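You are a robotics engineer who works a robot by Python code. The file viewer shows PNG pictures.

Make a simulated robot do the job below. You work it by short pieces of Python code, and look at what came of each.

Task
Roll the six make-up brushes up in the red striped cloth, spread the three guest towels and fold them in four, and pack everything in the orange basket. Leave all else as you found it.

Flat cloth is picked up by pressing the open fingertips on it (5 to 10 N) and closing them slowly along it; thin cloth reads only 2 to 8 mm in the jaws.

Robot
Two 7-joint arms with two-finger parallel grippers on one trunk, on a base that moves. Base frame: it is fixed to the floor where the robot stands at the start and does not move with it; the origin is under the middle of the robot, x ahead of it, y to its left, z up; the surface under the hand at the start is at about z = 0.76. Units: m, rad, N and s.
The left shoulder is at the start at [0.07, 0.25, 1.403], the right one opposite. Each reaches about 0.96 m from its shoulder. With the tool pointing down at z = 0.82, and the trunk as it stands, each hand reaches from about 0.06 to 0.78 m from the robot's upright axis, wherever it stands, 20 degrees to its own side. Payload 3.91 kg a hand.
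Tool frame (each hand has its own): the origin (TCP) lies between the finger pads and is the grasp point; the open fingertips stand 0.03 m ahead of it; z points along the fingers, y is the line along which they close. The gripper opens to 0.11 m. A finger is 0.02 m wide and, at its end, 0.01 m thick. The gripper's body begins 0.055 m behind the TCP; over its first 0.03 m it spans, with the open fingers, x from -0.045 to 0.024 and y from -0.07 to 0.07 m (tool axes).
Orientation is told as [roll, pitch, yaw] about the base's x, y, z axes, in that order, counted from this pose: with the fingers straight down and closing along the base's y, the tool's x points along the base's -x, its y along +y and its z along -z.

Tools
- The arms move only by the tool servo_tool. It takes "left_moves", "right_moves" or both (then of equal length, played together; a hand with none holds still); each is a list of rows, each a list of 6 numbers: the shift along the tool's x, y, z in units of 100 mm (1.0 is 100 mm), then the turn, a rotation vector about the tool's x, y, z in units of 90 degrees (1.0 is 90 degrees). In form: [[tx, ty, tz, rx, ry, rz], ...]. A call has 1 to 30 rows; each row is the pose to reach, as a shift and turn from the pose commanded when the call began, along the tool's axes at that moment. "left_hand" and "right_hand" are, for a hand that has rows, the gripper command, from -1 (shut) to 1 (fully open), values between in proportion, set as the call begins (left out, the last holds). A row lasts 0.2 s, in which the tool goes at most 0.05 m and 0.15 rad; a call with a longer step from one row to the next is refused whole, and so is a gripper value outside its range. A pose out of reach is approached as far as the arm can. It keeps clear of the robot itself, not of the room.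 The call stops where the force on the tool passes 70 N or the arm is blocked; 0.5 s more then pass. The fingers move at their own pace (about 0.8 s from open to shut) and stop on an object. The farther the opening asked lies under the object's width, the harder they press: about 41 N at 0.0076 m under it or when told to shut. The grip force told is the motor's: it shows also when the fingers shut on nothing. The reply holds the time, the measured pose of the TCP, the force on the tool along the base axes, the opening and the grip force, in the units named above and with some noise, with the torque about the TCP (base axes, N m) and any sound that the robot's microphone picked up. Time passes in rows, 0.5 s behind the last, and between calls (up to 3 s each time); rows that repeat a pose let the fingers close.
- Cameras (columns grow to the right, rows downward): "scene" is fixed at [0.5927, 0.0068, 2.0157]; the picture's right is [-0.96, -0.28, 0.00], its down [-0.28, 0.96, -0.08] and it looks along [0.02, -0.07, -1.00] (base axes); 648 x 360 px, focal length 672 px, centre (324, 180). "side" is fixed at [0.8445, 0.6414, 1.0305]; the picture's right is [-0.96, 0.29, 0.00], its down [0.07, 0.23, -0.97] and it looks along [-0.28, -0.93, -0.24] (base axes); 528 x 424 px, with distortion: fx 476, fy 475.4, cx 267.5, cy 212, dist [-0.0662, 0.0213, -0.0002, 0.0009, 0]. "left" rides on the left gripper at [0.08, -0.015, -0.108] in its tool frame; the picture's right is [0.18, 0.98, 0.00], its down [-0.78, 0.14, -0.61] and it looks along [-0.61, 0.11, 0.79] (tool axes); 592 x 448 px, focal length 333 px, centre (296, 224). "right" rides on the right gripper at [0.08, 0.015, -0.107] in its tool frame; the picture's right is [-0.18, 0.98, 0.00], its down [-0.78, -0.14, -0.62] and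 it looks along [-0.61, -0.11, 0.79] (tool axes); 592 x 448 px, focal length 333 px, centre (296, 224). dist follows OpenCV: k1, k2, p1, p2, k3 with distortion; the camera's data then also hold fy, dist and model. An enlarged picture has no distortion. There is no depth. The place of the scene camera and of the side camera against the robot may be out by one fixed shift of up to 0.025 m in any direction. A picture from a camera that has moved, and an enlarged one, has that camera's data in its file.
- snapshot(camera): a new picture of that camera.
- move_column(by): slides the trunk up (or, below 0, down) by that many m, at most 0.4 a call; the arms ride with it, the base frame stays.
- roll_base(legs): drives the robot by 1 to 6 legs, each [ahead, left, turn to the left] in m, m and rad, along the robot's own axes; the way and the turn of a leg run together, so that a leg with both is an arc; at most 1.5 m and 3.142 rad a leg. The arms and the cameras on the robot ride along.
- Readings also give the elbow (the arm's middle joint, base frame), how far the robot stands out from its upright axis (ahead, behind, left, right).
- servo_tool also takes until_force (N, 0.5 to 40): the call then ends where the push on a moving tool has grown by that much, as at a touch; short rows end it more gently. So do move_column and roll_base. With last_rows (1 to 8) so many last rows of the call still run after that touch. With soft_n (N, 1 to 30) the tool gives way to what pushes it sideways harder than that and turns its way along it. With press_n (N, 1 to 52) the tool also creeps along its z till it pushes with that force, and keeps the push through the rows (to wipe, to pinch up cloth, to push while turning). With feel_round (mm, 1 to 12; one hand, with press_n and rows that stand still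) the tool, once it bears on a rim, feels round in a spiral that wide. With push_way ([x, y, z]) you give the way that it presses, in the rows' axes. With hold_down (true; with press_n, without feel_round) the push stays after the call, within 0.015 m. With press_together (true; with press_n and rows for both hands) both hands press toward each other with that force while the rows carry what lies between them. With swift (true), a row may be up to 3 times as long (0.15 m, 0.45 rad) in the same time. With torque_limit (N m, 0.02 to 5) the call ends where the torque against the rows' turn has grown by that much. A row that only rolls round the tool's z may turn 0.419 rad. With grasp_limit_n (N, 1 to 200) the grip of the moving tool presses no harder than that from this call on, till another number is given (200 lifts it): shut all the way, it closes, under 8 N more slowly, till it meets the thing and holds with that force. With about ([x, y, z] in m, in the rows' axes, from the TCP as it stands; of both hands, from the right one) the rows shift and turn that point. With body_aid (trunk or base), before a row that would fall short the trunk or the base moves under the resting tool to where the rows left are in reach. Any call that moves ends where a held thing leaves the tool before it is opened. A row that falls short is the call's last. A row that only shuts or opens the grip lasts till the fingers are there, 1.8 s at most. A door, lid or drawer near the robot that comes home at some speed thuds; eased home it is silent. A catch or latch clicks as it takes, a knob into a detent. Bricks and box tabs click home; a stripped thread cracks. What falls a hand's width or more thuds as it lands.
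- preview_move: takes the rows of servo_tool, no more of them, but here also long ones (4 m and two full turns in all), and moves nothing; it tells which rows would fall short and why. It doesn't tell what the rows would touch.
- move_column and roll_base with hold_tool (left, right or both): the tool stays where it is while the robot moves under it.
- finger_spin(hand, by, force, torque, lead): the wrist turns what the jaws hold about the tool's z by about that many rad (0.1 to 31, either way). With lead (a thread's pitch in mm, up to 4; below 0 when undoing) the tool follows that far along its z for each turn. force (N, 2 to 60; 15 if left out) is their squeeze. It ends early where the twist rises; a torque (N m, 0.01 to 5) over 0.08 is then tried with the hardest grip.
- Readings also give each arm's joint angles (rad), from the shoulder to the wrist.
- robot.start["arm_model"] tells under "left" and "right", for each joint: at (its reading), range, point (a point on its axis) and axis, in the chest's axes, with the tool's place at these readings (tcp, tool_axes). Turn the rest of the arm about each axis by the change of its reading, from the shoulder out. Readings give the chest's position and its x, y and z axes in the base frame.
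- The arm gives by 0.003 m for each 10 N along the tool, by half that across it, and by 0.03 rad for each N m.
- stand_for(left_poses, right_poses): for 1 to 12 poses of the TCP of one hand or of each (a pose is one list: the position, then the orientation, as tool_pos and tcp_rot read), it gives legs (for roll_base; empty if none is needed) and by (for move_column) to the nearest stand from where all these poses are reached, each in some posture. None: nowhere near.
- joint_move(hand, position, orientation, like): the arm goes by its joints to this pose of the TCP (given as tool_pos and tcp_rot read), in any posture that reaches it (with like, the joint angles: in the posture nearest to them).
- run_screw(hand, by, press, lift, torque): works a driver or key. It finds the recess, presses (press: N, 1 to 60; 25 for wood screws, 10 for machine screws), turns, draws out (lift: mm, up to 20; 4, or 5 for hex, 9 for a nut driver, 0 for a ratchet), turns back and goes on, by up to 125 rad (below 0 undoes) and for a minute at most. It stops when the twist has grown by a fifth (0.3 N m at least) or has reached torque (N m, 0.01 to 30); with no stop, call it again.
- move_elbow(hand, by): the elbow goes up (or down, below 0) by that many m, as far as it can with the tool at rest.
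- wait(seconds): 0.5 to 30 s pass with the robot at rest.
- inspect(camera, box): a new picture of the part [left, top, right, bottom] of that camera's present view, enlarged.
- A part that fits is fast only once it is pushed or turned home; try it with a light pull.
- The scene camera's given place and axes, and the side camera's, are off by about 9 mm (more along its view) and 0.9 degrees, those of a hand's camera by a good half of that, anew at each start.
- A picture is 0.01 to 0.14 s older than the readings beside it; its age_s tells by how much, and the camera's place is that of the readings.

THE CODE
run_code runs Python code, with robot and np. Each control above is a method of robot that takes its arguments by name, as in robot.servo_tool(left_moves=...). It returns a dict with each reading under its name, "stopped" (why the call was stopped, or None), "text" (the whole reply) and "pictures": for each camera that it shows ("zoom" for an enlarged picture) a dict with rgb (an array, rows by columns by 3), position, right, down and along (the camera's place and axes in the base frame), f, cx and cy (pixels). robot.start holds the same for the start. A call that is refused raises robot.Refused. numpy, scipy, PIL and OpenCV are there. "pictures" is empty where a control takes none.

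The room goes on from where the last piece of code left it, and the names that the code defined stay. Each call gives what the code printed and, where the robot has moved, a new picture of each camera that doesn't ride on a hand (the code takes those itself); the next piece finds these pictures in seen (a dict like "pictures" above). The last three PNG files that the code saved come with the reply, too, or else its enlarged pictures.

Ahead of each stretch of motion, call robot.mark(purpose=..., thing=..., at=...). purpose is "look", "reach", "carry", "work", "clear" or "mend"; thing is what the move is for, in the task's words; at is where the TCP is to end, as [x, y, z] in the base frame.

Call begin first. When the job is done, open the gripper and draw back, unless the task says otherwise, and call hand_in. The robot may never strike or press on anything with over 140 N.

Request:
begin()

```text
The code runs in /workdir/runs/start0.
t: 0.0
left_tool_pos: [0.4935, 0.1008, 0.9841]
left_tcp_rot: [0.002, -0.002, 0.007]
left_contact_force: [0.0, 0.0, 0.0]
left_torque: [0.0, 0.0, 0.0]
left_opening: 0.11
left_finger_force: 0.0
left_joint angles: [0.761, 0.513, -1.175, 1.836, 0.887, -1.676, 1.148]
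left_elbow: [0.322, 0.4311, 1.1501]
right_tool_pos: [0.4435, -0.2356, 0.9069]
right_tcp_rot: [-0.003, 0.002, -0.003]
right_contact_force: [0.0, 0.0, 0.0]
right_torque: [0.0, 0.0, 0.0]
right_opening: 0.11
right_finger_force: 0.0
right_joint angles: [0.449, 0.782, -1.005, 1.904, -2.358, 1.496, -2.213]
right_elbow: [0.208, -0.5201, 1.1408]
trunk travel left (down, up): [-0.838, 0.102]
robot x, y, heading: [0.0003, 0.0027, -0.002]
stands out: [0.54, 0.29, 0.51, 0.6]
chest position: [0.0047, -0.0008, 1.403]
chest axes: [[1.0, 0.0, -0.0032], [0.0, 1.0, 0.0005], [0.0032, -0.0005, 1.0]]
at 0 s; pictures: scene, side
```

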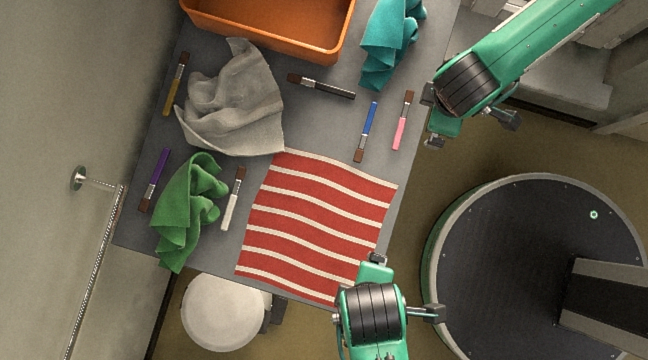

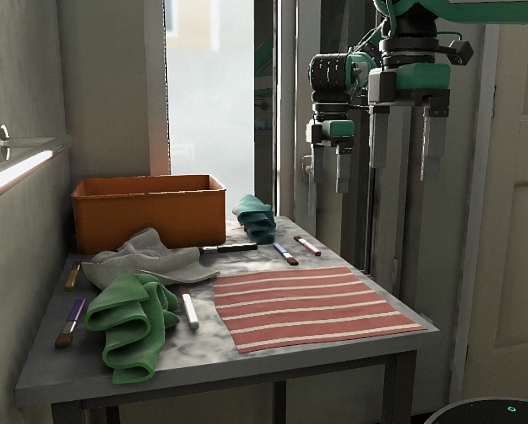

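```python
import numpy as np, cv2, json, os
from PIL import Image
print(robot.start.keys())
print({k:(v if k!='pictures' else None) for k,v in robot.start.items() if k not in('text',)})
def save(p,name,scale=1):
    im=Image.fromarray(p['rgb'].astype(np.uint8))
    if scale!=1: im=im.resize((int(im.width*scale),int(im.height*scale)),Image.LANCZOS)
    im.save(name)
L=robot.snapshot(camera='left'); R=robot.snapshot(camera='right')
print(L.keys(), L['pictures'].keys())
print({k:v for k,v in L['pictures']['left'].items() if k!='rgb'})
save(L['pictures']['left'],'l.png',1.5); save(R['pictures']['right'],'r.png',1.5)
z=robot.inspect(camera='scene',box=[100,0,480,330])
print({k:v for k,v in z['pictures']['zoom'].items() if k!='rgb'}, z['pictures']['zoom']['rgb'].shape)
save(z['pictures']['zoom'],'z.png')
print(os.getcwd())
```

```text
dict_keys(['stopped', 'text', 't', 'left_tool_pos', 'left_tcp_rot', 'left_contact_force', 'left_torque', 'left_opening', 'left_finger_force', 'left_joint angles', 'left_elbow', 'right_tool_pos', 'right_tcp_rot', 'right_contact_force', 'right_torque', 'right_opening', 'right_finger_force', 'right_joint angles', 'right_elbow', 'trunk travel left (down, up)', 'robot x, y, heading', 'stands out', 'chest position', 'chest axes', 'pictures', 'arm_model'])
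{'stopped': None, 't': 0.0, 'left_tool_pos': [0.4935, 0.1008, 0.9841], 'left_tcp_rot': [0.002, -0.002, 0.007], 'left_contact_force': [0.0, 0.0, 0.0], 'left_torque': [0.0, 0.0, 0.0], 'left_opening': 0.11, 'left_finger_force': 0.0, 'left_joint angles': [0.761, 0.513, -1.175, 1.836, 0.887, -1.676, 1.148], 'left_elbow': [0.322, 0.4311, 1.1501], 'right_tool_pos': [0.4435, -0.2356, 0.9069], 'right_tcp_rot': [-0.003, 0.002, -0.003], 'right_contact_force': [0.0, 0.0, 0.0], 'right_torque': [0.0, 0.0, 0.0], 'right_opening': 0.11, 'right_finger_force': 0.0, 'right_joint angles': [0.449, 0.782, -1.005, 1.904, -2.358, 1.496, -2.213], 'right_elbow': [0.208, -0.5201, 1.1408], 'trunk travel left (down, up)': [-0.838, 0.102], 'robot x, y, heading': [0.0003, 0.0027, -0.002], 'stands out': [0.54, 0.29, 0.51, 0.6], 'chest position': [0.0047, -0.0008, 1.403], 'chest axes': [[1.0, 0.0, -0.0032], [0.0, 1.0, 0.0005], [0.0032, -0.0005, 1.0]], 'pictures': None, 'arm_model': {'left': {'at': [0.76061, 0.51382, -1.17513, 1.83661, 0.88645, -1.67552, 1.1479], 'range': [[-1.15192, 2.96706], [-0.40143, 2.56563], [-2.56563, 2.56563], [0.03491, 2.51327], [-2.86234, 2.86234], [-2.00713, 2.00713], [-3.00197, 3.00197]], 'point': [[0.0655, 0.1751, 0.0005], [0.0655, 0.2507, 0.0004], [0.1378, 0.3096, -0.0751], [0.3183, 0.4311, -0.2525], [0.3819, 0.3293, -0.2523], [0.4858, 0.1017, -0.2254], [0.4862, 0.1018, -0.2804]], 'axis': [[0.0, -1.0, 0.0005], [0.7222, 0.0003, 0.6916], [-0.6023, -0.4912, 0.6292], [-0.5354, -0.336, -0.7749], [-0.4131, 0.9044, -0.1068], [-0.9093, -0.4161, -0.007], [-0.0073, -0.0009, 1.0]], 'slides': [False, False, False, False, False, False, False], 'tcp': [0.4872, 0.1019, -0.4154], 'tool_axes': [[-1.0, -0.0063, -0.0073], [-0.0063, 1.0, 0.0008], [0.0073, 0.0009, -1.0]]}, 'right': {'at': [0.44803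, 0.78121, -1.00461, 1.90398, -2.35881, 1.49627, -2.21308], 'range': [[-1.15192, 2.96706], [-0.40143, 2.56563], [-2.56563, 2.56563], [0.03491, 2.51327], [-2.86234, 2.86234], [-2.00713, 2.00713], [-3.00197, 3.00197]], 'point': [[0.0655, -0.1737, 0.0006], [0.0655, -0.2493, 0.0007], [0.1026, -0.3339, -0.076], [0.2042, -0.5191, -0.2608], [0.2859, -0.4342, -0.2838], [0.4368, -0.2338, -0.3029], [0.4371, -0.2341, -0.3579]], 'axis': [[0.0, -1.0, 0.0005], [-0.8999, -0.0002, -0.436], [0.3096, -0.7045, -0.6387], [0.5948, -0.3806, 0.7081], [0.5998, 0.7965, -0.0757], [-0.7991, 0.6011, -0.0069], [0.0048, -0.0051, -1.0]], 'slides': [False, False, False, False, False, False, False], 'tcp': [0.4377, -0.2348, -0.4929], 'tool_axes': [[-1.0, 0.0026, -0.0048], [0.0026, 1.0, -0.0051], [0.0048, -0.0051, -1.0]]}}}
dict_keys(['stopped', 'text', 'taken', 'pictures']) dict_keys(['left'])
{'position': array([0.414 , 0.0851, 1.0929]), 'right': array([-0.1816,  0.9834,  0.0022]), 'down': array([0.7753, 0.1419, 0.6156]), 'along': array([ 0.6051,  0.1134, -0.7881]), 'f': 333.3, 'cx': 296.0, 'cy': 224.0, 'age_s': 0.02}
{'position': array([0.5927, 0.0068, 2.0157]), 'right': array([-0.9587, -0.2843,  0.    ]), 'down': array([-0.2835,  0.956 , -0.0761]), 'along': array([ 0.0216, -0.0729, -0.9971]), 'f': 732.8, 'cx': 353.5, 'cy': 196.4, 'age_s': 0.023} (360, 648, 3)
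/workdir/runs/start0
at 0 s; pictures: l.png, r.png, z.png
```

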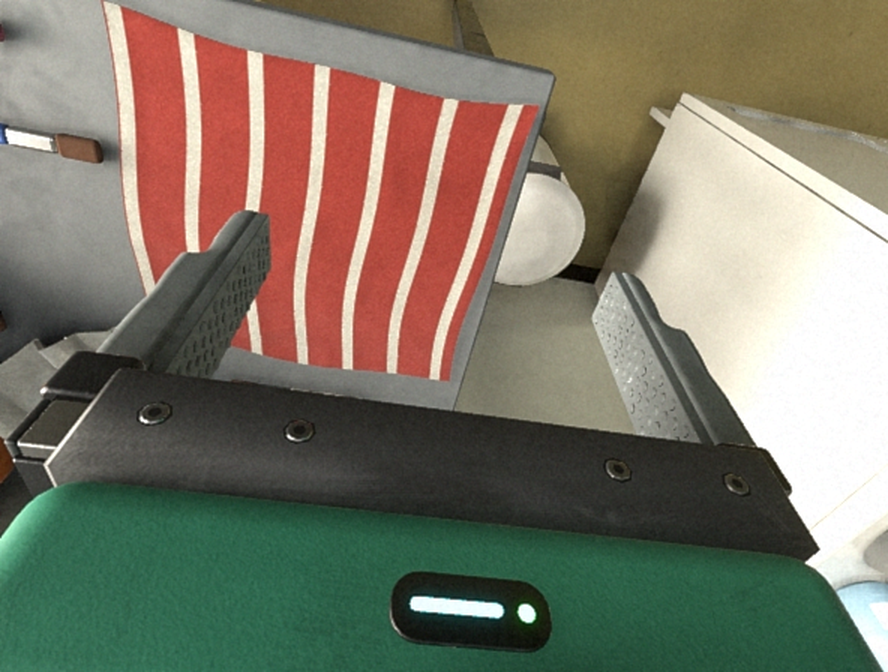

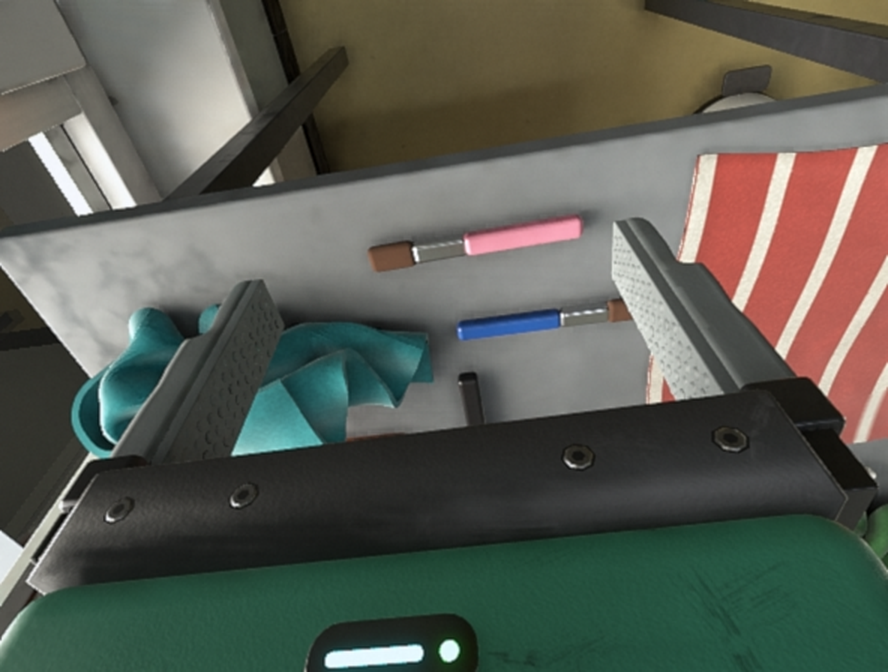

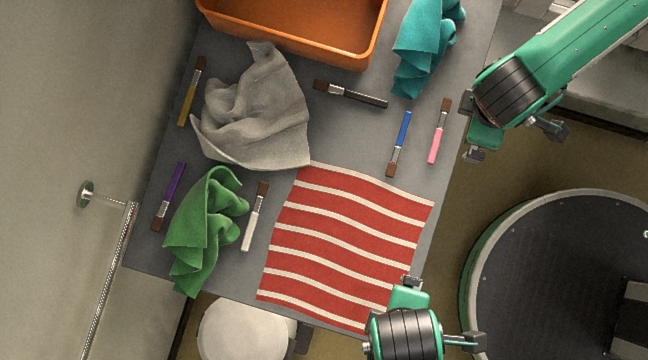

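```python
from PIL import ImageDraw
ZT=0.76
def proj(p,P):
    P=np.asarray(P,float); d=P-np.asarray(p['position'])
    x=d@np.asarray(p['right']); y=d@np.asarray(p['down']); z=d@np.asarray(p['along'])
    xn=x/z; yn=y/z
    if 'dist' in p and p['dist'] is not None:
        k1,k2,p1,p2,k3=p['dist']; r2=xn*xn+yn*yn
        rad=1+k1*r2+k2*r2*r2+k3*r2**3
        xn,yn=xn*rad+2*p1*xn*yn+p2*(r2+2*xn*xn), yn*rad+p1*(r2+2*yn*yn)+2*p2*xn*yn
    fy=p.get('fy',p['f'])
    return np.stack([p['cx']+p['f']*xn,p['cy']+fy*yn],-1), z
def ray(p,u,v):
    fy=p.get('fy',p['f'])
    xn=(u-p['cx'])/p['f']; yn=(v-p['cy'])/fy
    if 'dist' in p and p['dist'] is not None:
        K=np.array([[p['f'],0,p['cx']],[0,fy,p['cy']],[0,0,1]])
        xn,yn=cv2.undistortPoints(np.array([[[u,v]]],float),K,np.array(p['dist']))[0,0]
    d=np.asarray(p['along'])+xn*np.asarray(p['right'])+yn*np.asarray(p['down'])
    return np.asarray(p['position']),d/np.linalg.norm(d)
def hit(p,u,v,z=None):
    if z is None: z=ZT
    o,d=ray(p,u,v); return o+d*(z-o[2])/d[2]
def ortho(pics,xr=(0.35,1.05),yr=(-0.65,0.3),res=0.001,z=None,grid=0.05,name=None):
    if z is None: z=ZT
    xs=np.arange(xr[1],xr[0],-res); ys=np.arange(yr[1],yr[0],-res)
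    X,Y=np.meshgrid(xs,ys,indexing='ij'); P=np.stack([X,Y,np.full_like(X,z)],-1)
    out=np.zeros(X.shape+(3,),np.uint8)
    for p in pics:
        uv,zz=proj(p,P); h,w=p['rgb'].shape[:2]
        m=(uv[...,0]>1)&(uv[...,0]<w-2)&(uv[...,1]>1)&(uv[...,1]<h-2)&(zz>0)
        im=cv2.remap(p['rgb'].astype(np.uint8),(uv[...,0]-0.5).astype(np.float32),(uv[...,1]-0.5).astype(np.float32),cv2.INTER_CUBIC)
        out[m]=im[m]
    raw=out.copy()
    im=Image.fromarray(out); d=ImageDraw.Draw(im,'RGBA')
    if grid:
        for x in np.arange(np.ceil(xr[0]/grid)*grid,xr[1],grid):
            r=(xr[1]-x)/res; d.line([(0,r),(im.width,r)],fill=(255,255,0,60)); d.text((2,r-11),'%.2f'%x,fill=(255,255,0,255))
        for y in np.arange(np.ceil(yr[0]/grid)*grid,yr[1],grid):
            c=(yr[1]-y)/res; d.line([(c,0),(c,im.height)],fill=(255,255,0,60)); d.text((c+2,2),'%.2f'%y,fill=(255,255,0,255))
    if name: im.save(name)
    return raw
def tiles(cam='scene',box=(90,0,480,340),tw=216,th=120):
    ps=[]
    for y0 in np.arange(box[1],box[3],th-8):
        for x0 in np.arange(box[0],box[2],tw-8):
            y=min(y0,360-th); x=min(x0,648-tw)
            ps.append(robot.inspect(camera=cam,box=[int(x),int(y),int(x+tw),int(y+th)])['pictures']['zoom'])
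    return ps
T=tiles()
print(len(T),T[0]['f'])
ortho(T,name='o.png')
z=robot.inspect(camera='side',box=[0,150,450,420]); print(z['pictures']['zoom']['rgb'].shape)
save(z['pictures']['zoom'],'z.png',2)
S0=robot.start['pictures']
print({k:v for k,v in S0['side'].items() if k!='rgb'})
```

```text
8 2015.3
(425, 528, 3)
{'position': array([0.8445, 0.6414, 1.0305]), 'right': array([-0.9563,  0.2925,  0.    ]), 'down': array([ 0.0695,  0.2274, -0.9713]), 'along': array([-0.2841, -0.9288, -0.2378]), 'f': 476.0, 'cx': 267.5, 'cy': 212.0, 'fy': 475.4, 'dist': array([-0.0662,  0.0213, -0.0002,  0.0009,  0.    ]), 'model': 'radial', 'age_s': 0.039}
at 0 s; pictures: o.png, z.png
```

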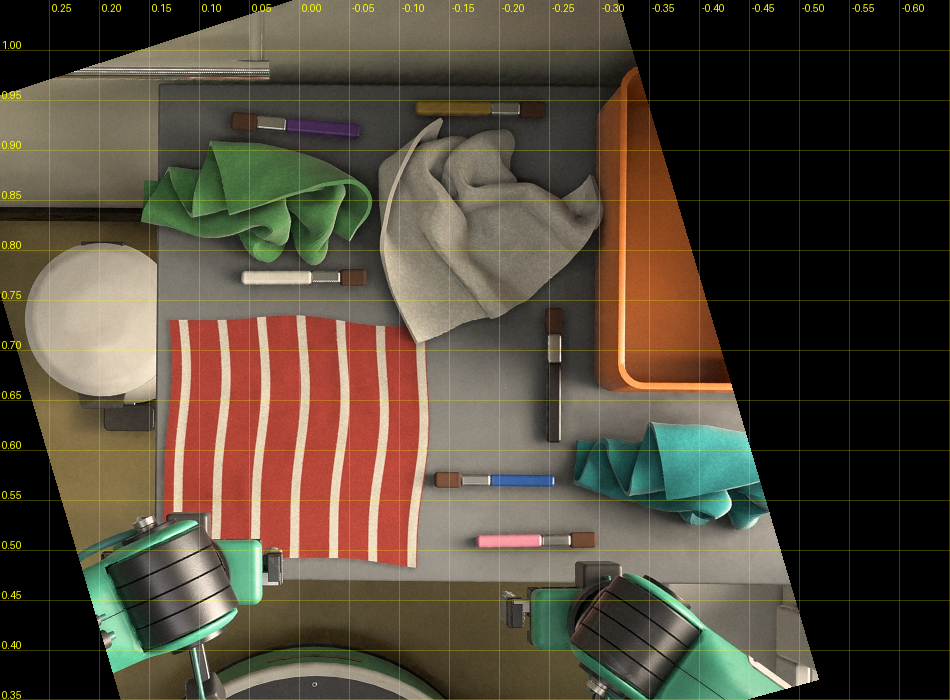

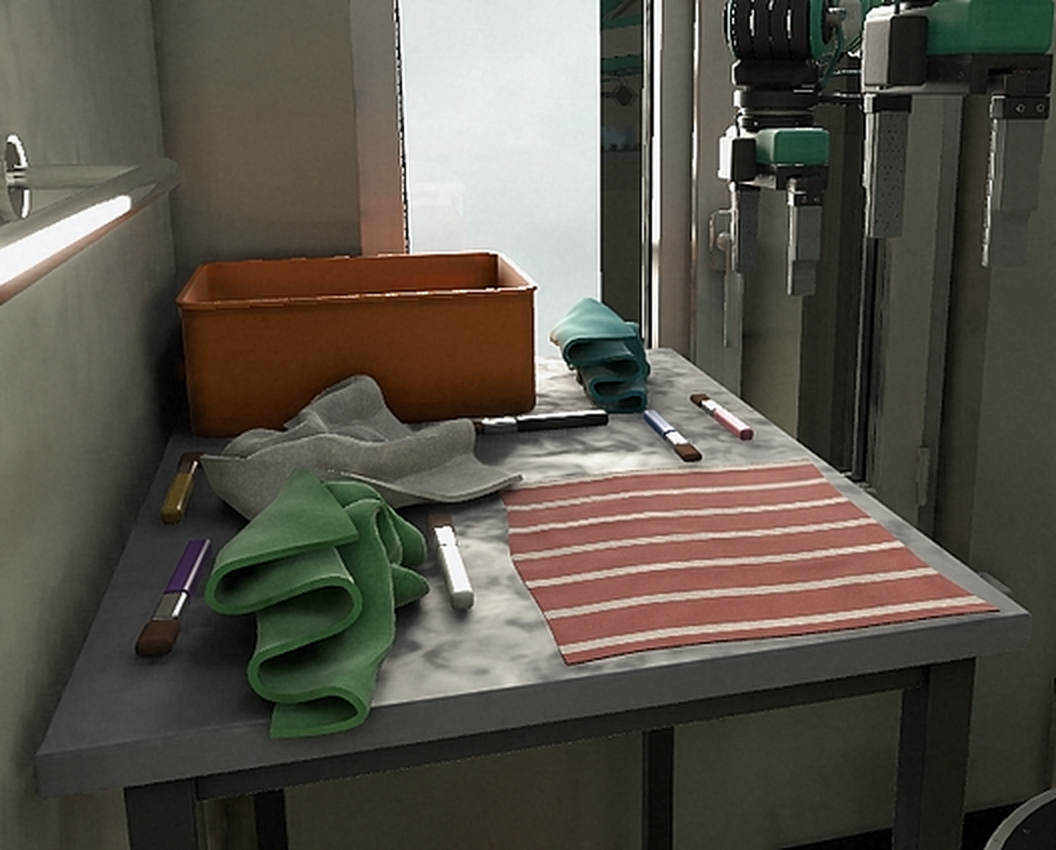

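```python
import time
T6=tiles(box=(120,0,440,310),tw=108,th=60)
print(len(T6))
ortho(T6,xr=(0.68,0.99),yr=(-0.33,0.18),res=0.0004,name='o1.png')
ortho(T6,xr=(0.45,0.80),yr=(-0.50,0.0),res=0.0004,name='o2.png')
a=robot.inspect(camera='side',box=[50,220,240,390])['pictures']['zoom']; b=robot.inspect(camera='side',box=[190,170,340,290])['pictures']['zoom']
Image.fromarray(np.hstack([a['rgb'],b['rgb']])).resize((1584,637),Image.LANCZOS).save('z.png')
```

```text
24
at 0 s; pictures: o1.png, o2.png, z.png
```

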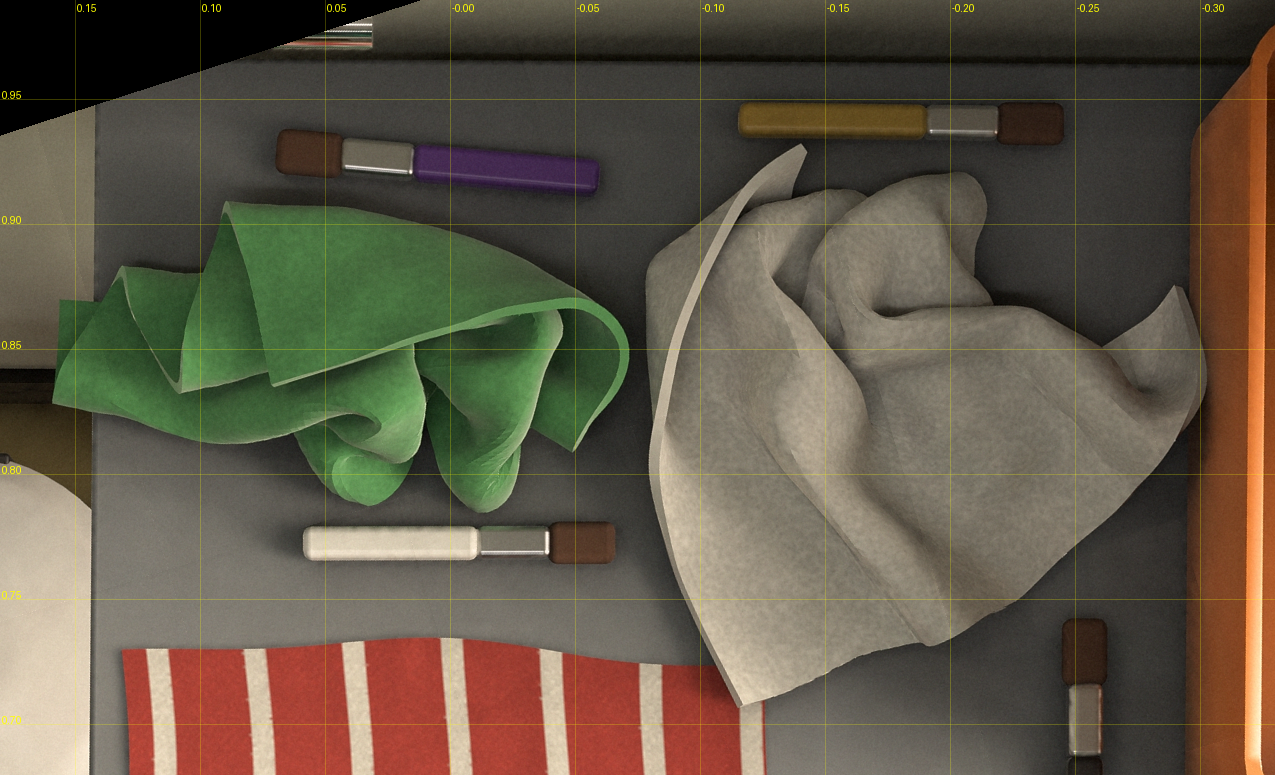

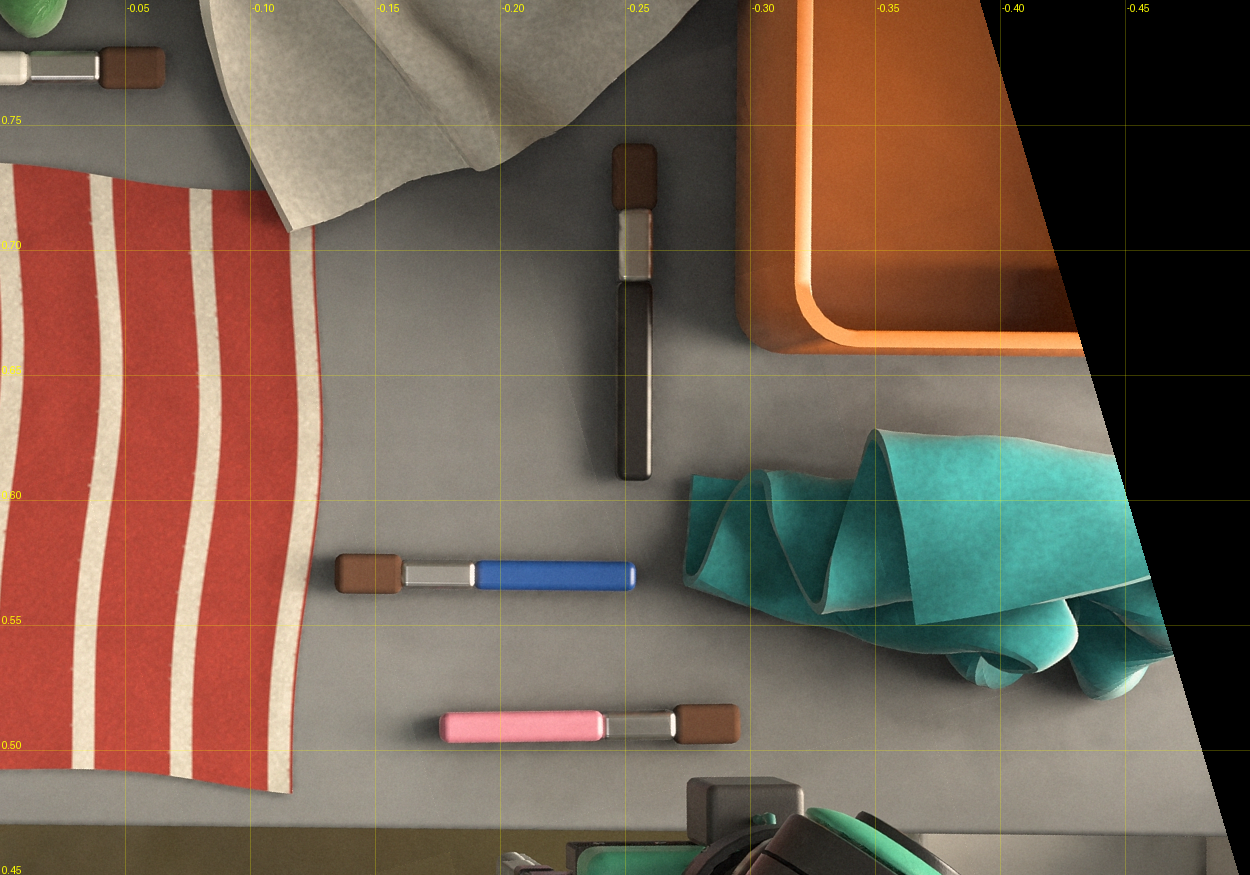

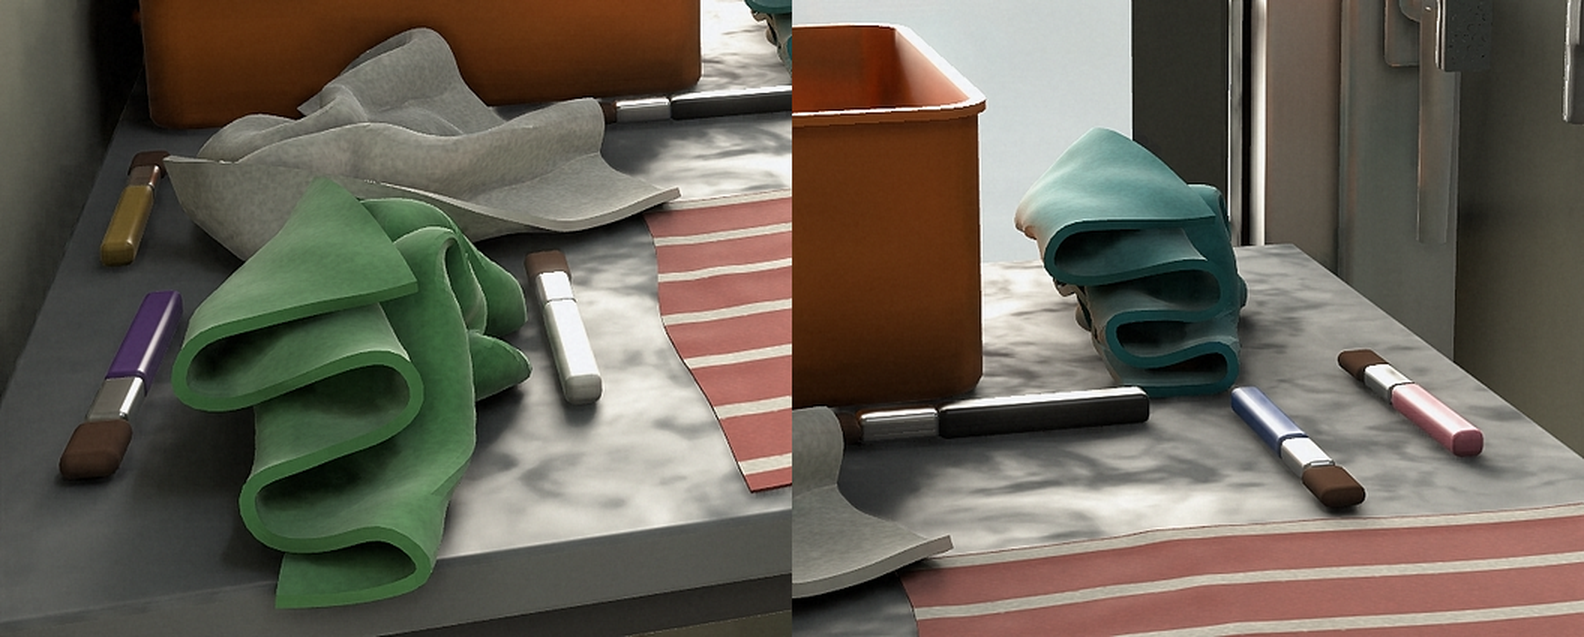

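```python
def htiles(cam,box=None,n=3):
    W,H=(592,448) if cam in('left','right') else (528,424)
    if box is None: box=(0,0,W,H)
    tw,th=W//n,H//n; ps=[]
    for y0 in np.arange(box[1],box[3]-4,th-8):
        for x0 in np.arange(box[0],box[2]-4,tw-8):
            y=min(y0,H-th); x=min(x0,W-tw)
            ps.append(robot.inspect(camera=cam,box=[int(x),int(y),int(x+tw),int(y+th)])['pictures']['zoom'])
    return ps
TR=htiles('right',(0,0,592,300),2); TL=htiles('left',(0,0,592,300),2); TS=htiles('side',(0,160,528,400),3)
ortho(TR,xr=(0.45,0.80),yr=(-0.62,0.0),res=0.0005,name='o1.png')
ortho(TL,xr=(0.45,0.80),yr=(-0.32,0.2),res=0.0005,name='o2.png')
ortho(TS,xr=(0.40,1.0),yr=(-0.65,0.2),res=0.0008,name='o3.png')
```

```text
at 0 s; pictures: o1.png, o2.png, o3.png
```

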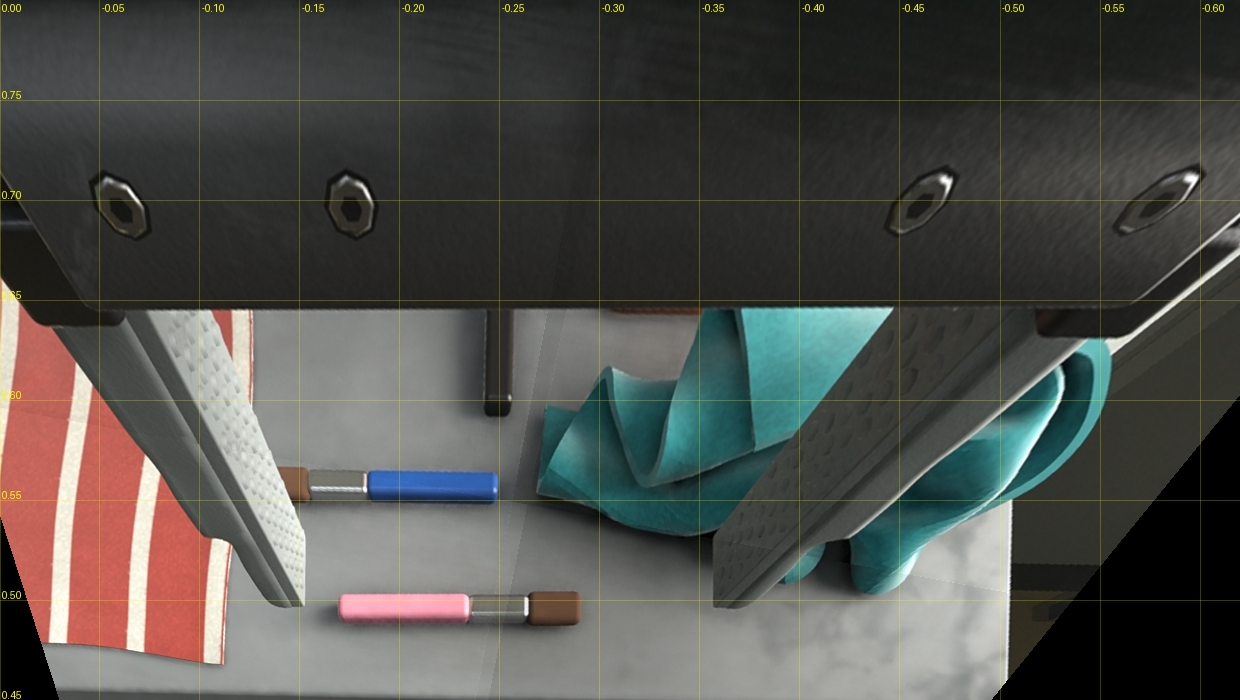

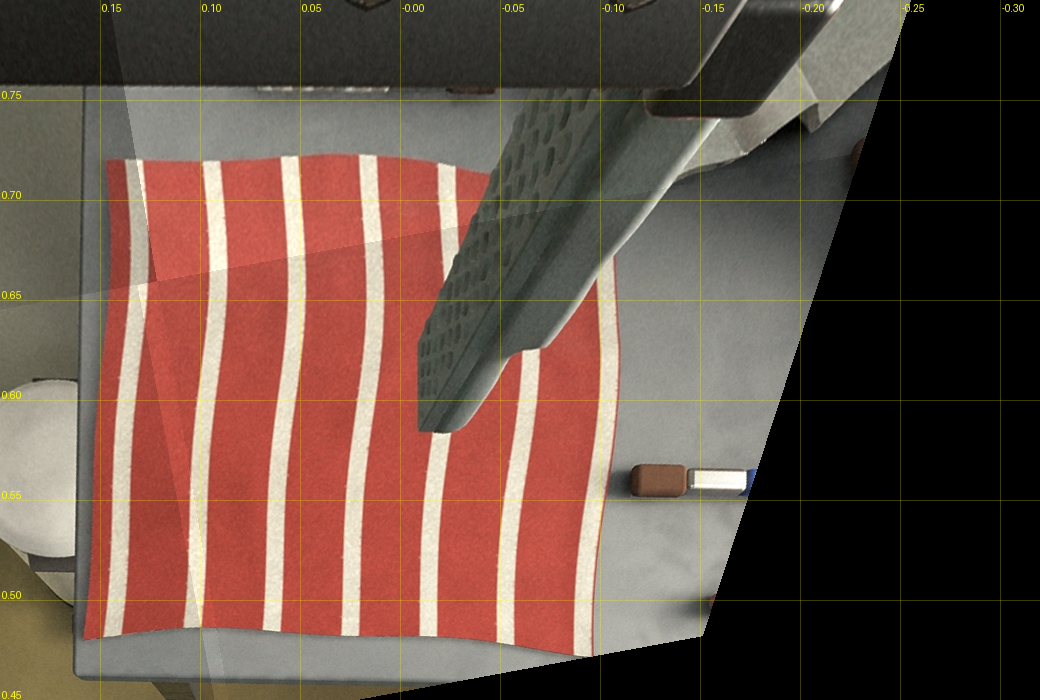

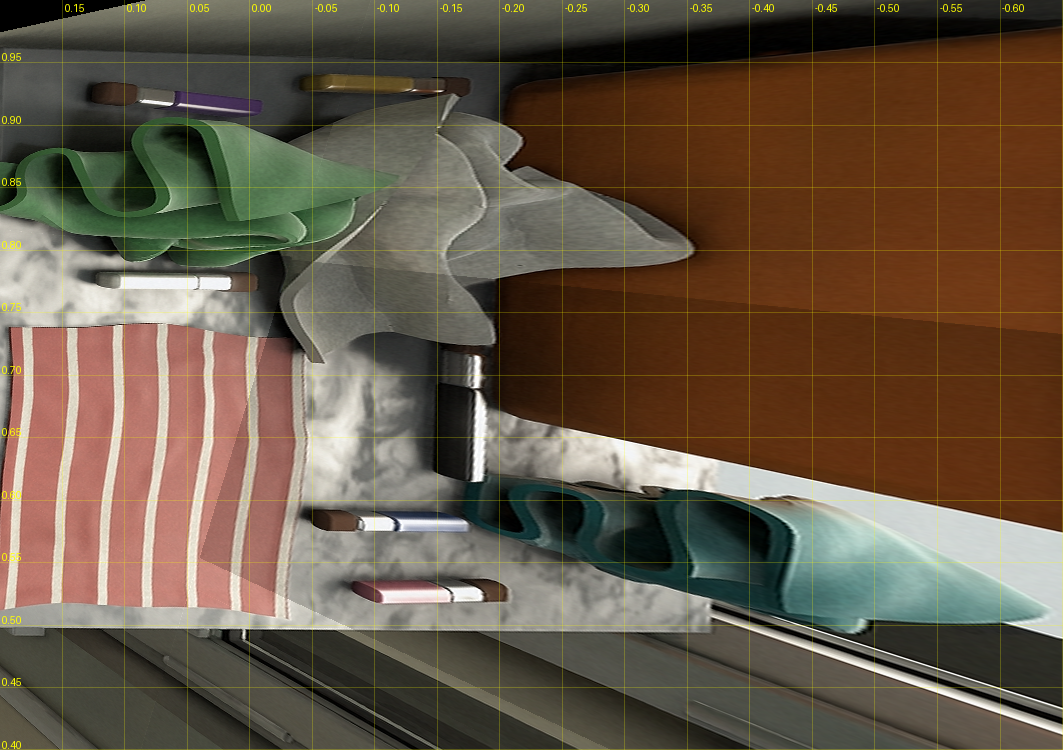

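```python
from scipy.spatial.transform import Rotation as Rot
R0=np.array([[-1,0,0],[0,1,0],[0,0,-1.]])
def Rm(rpy): return Rot.from_euler('xyz',rpy).as_matrix()@R0
st=robot.start
def finger_pts(pos,rpy,op):
    R=Rm(rpy); pts=[]
    for s in(-1,1):
        for x in(-.01,.01):
            for t in(0,.01):
                pts.append(np.array(pos)+R@np.array([x,s*(op/2+t),0.03]))
    return np.array(pts)
def show(p,name,pts=None,scale=2,gridpx=50):
    im=Image.fromarray(p['rgb'].astype(np.uint8)); im=im.resize((int(im.width*scale),int(im.height*scale)),Image.LANCZOS)
    d=ImageDraw.Draw(im,'RGBA')
    if gridpx:
        for u in range(0,p['rgb'].shape[1],gridpx): d.line([(u*scale,0),(u*scale,8)],fill=(255,255,0,255)); d.text((u*scale+2,8),str(u),fill=(255,255,0,255))
        for v in range(0,p['rgb'].shape[0],gridpx): d.line([(0,v*scale),(8,v*scale)],fill=(255,255,0,255)); d.text((10,v*scale-4),str(v),fill=(255,255,0,255))
    if pts is not None:
        uv,_=proj(p,pts)
        for u,v in uv*scale: d.ellipse([u-2,v-2,u+2,v+2],fill=(255,0,0,255))
    if name: im.save(name)
    return im
FP=np.vstack([finger_pts(st['left_tool_pos'],st['left_tcp_rot'],.11),finger_pts(st['right_tool_pos'],st['right_tcp_rot'],.11)])
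zs=robot.inspect(camera='side',box=[350,40,526,181])['pictures']['zoom']
show(zs,'z.png',FP)
show(L['pictures']['left'],'l.png',FP[:8]); show(R['pictures']['right'],'r.png',FP[8:])
print(proj(zs,FP)[0].round(1))
```

```text
[[  73.5  338.1]
 [  63.1  335.9]
 [ 109.9  336.8]
 [  99.1  334.6]
 [ 210.1  366.9]
 [ 225.   370. ]
 [ 251.6  365. ]
 [ 267.1  368.1]
 [-101.4  390.6]
 [-106.5  388.6]
 [ -76.2  389.3]
 [ -81.6  387.3]
 [ -37.6  415.2]
 [ -31.1  417.7]
 [ -10.   413.7]
 [  -3.3  416.2]]
at 0 s; pictures: z.png, l.png, r.png
```

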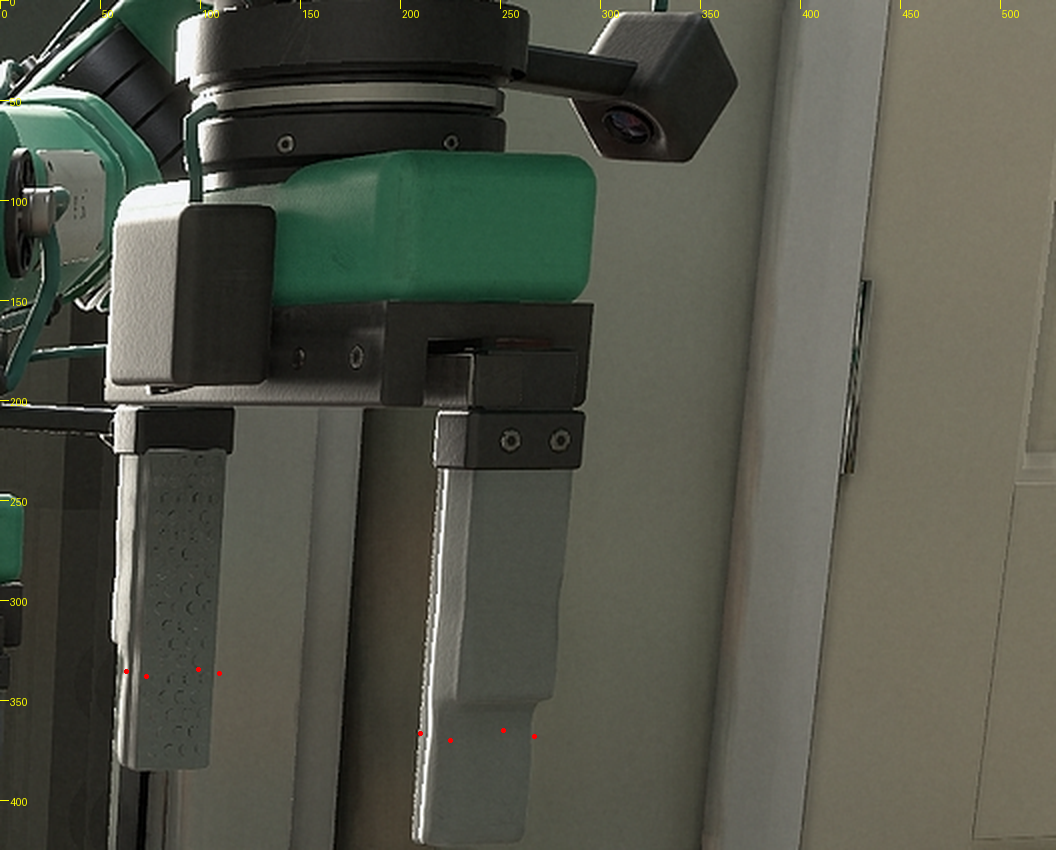

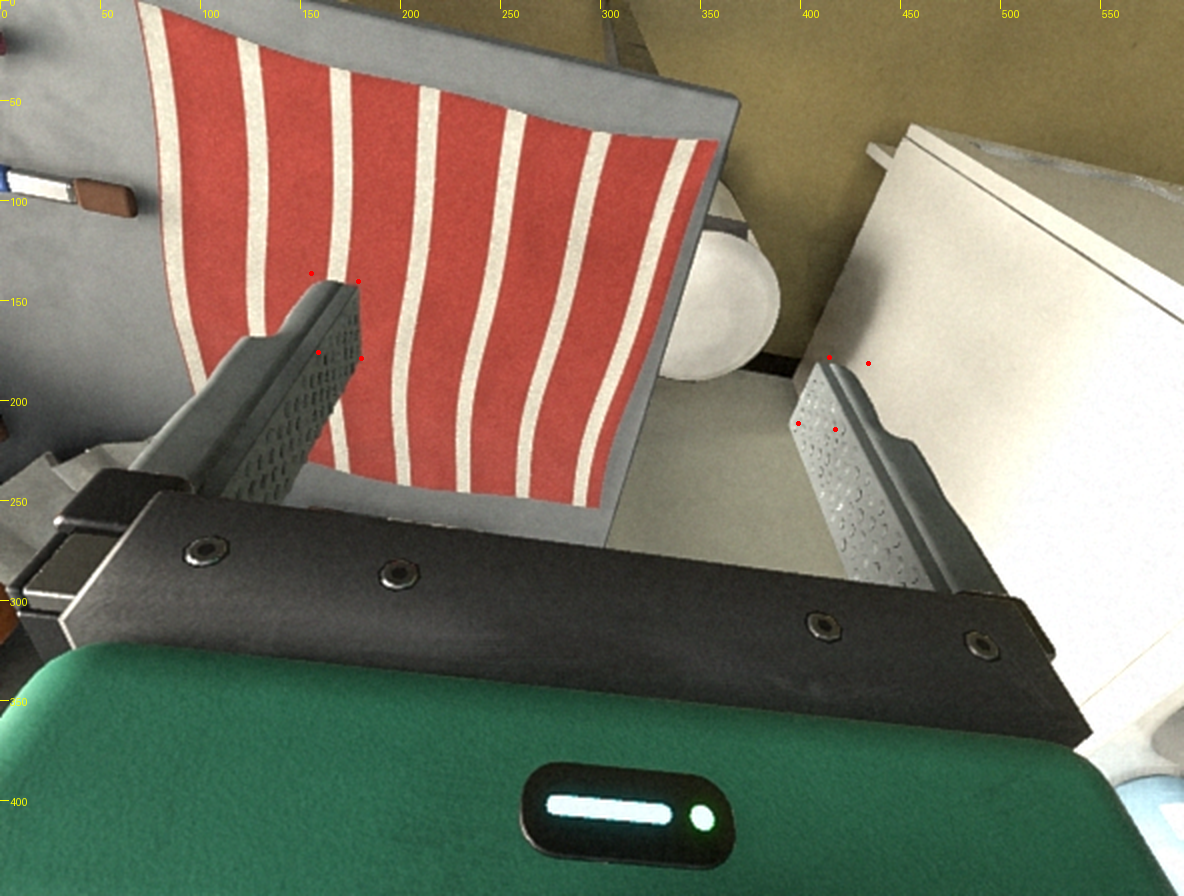

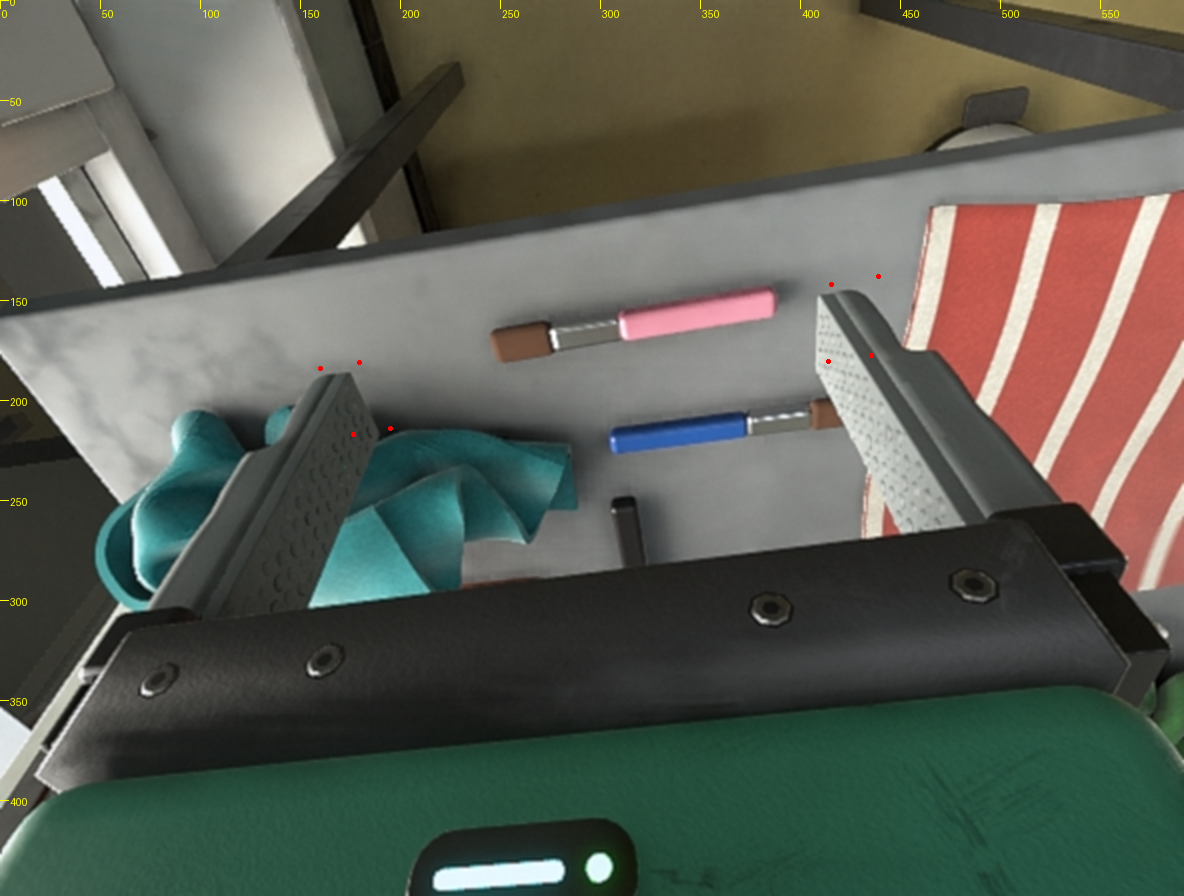

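```python
from scipy.optimize import least_squares
cams={'scene':{k:v for k,v in S0['scene'].items() if k!='rgb'},'side':{k:v for k,v in S0['side'].items() if k!='rgb'},
      'left':{k:v for k,v in L['pictures']['left'].items() if k!='rgb'},'right':{k:v for k,v in R['pictures']['right'].items() if k!='rgb'}}
obs=[] # cam, name, unit direction in nominal camera frame
def camM(c): return np.stack([c['right'],c['down'],c['along']],1)
def addo(cam,name,px,x0,y0,res):
    P=np.array([x0-px[1]*res,y0-px[0]*res,0.76]); d=camM(cams[cam]).T@(P-cams[cam]['position']); obs.append((cam,name,d[:2]/d[2]))
def addp(cam,name,p,u,v):
    o,d=ray(p,u,v); d=camM(cams[cam]).T@d; obs.append((cam,name,d[:2]/d[2]))
for n,px in dict(FL=(123,649),f1=(157,649),f2=(254,649),f3=(353,642),f4=(451,638),f5=(551,650),f6=(651,664)).items(): addo('scene',n,px,.99,.18,.0004)
for n,px in dict(NR=(292,794),n5=(83,769),n6=(181,777),n7=(278,791),bh=(335,573),be=(635,576),pe=(440,727),ph=(740,723),tc=(693,476)).items(): addo('scene',n,px,.80,0,.0004)
for n,px in dict(FL=(107,160),f1=(132,160),f2=(212,161),f3=(290,156),f4=(368,155),f5=(446,164),n1=(113,636),n2=(193,628),n3=(272,630),n4=(350,636),n5=(428,636),n6=(505,643),n7=(583,655),NR=(593,657),bh=(631,480)).items(): addo('left',n,px,.80,.2,.0005)
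for n,px in dict(n5=(58,643),n6=(135,650),n7=(213,662),NR=(223,664),be=(498,488),pe=(339,607),ph=(579,608),tc=(546,405)).items(): addo('right',n,px,.80,0,.0005)
for n,px in dict(FL=(11,327),f1=(27,327),f2=(73,327),f3=(118,325),f4=(162,323),f5=(208,329),f6=(252,337),n1=(11,609),n2=(57,603),n3=(101,604),n4=(146,607),n5=(191,607),n6=(235,611),n7=(280,617),NR=(289,619)).items(): addo('side',n,px,1.0,.2,.0008)
addo('side','tc',(467,481),1.0,.2,.0008)
pl=L['pictures']['left']; pr=R['pictures']['right']
known={}
for i in range(8): known['L%d'%i]=FP[i]; known['R%d'%i]=FP[8+i]
for n,(u,v) in dict(L2=(358,285),L0=(360,357),L6=(819,363),L4=(790,427)).items(): addp('left',n,pl,u/2,v/2)
for n,(u,v) in dict(R2=(349,372),R0=(379,437),R6=(818,295),R4=(817,372)).items(): addp('right',n,pr,u/2,v/2)
for n,(u,v) in dict(L0=(137,771),L2=(209,768),L4=(411,839)).items(): addp('side',n,zs,u/2,v/2)
zs2=robot.inspect(camera='side',box=[285,130,373,201])['pictures']['zoom']; show(zs2,'z.png',FP,gridpx=50)
zc=robot.inspect(camera='scene',box=[380,70,488,160])['pictures']['zoom']; show(zc,'z2.png',FP,gridpx=50)
zc2=robot.inspect(camera='scene',box=[320,240,428,300])['pictures']['zoom']; show(zc2,'z3.png',FP,gridpx=50)
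```

```text
at 0 s; pictures: z.png, z2.png, z3.png
```

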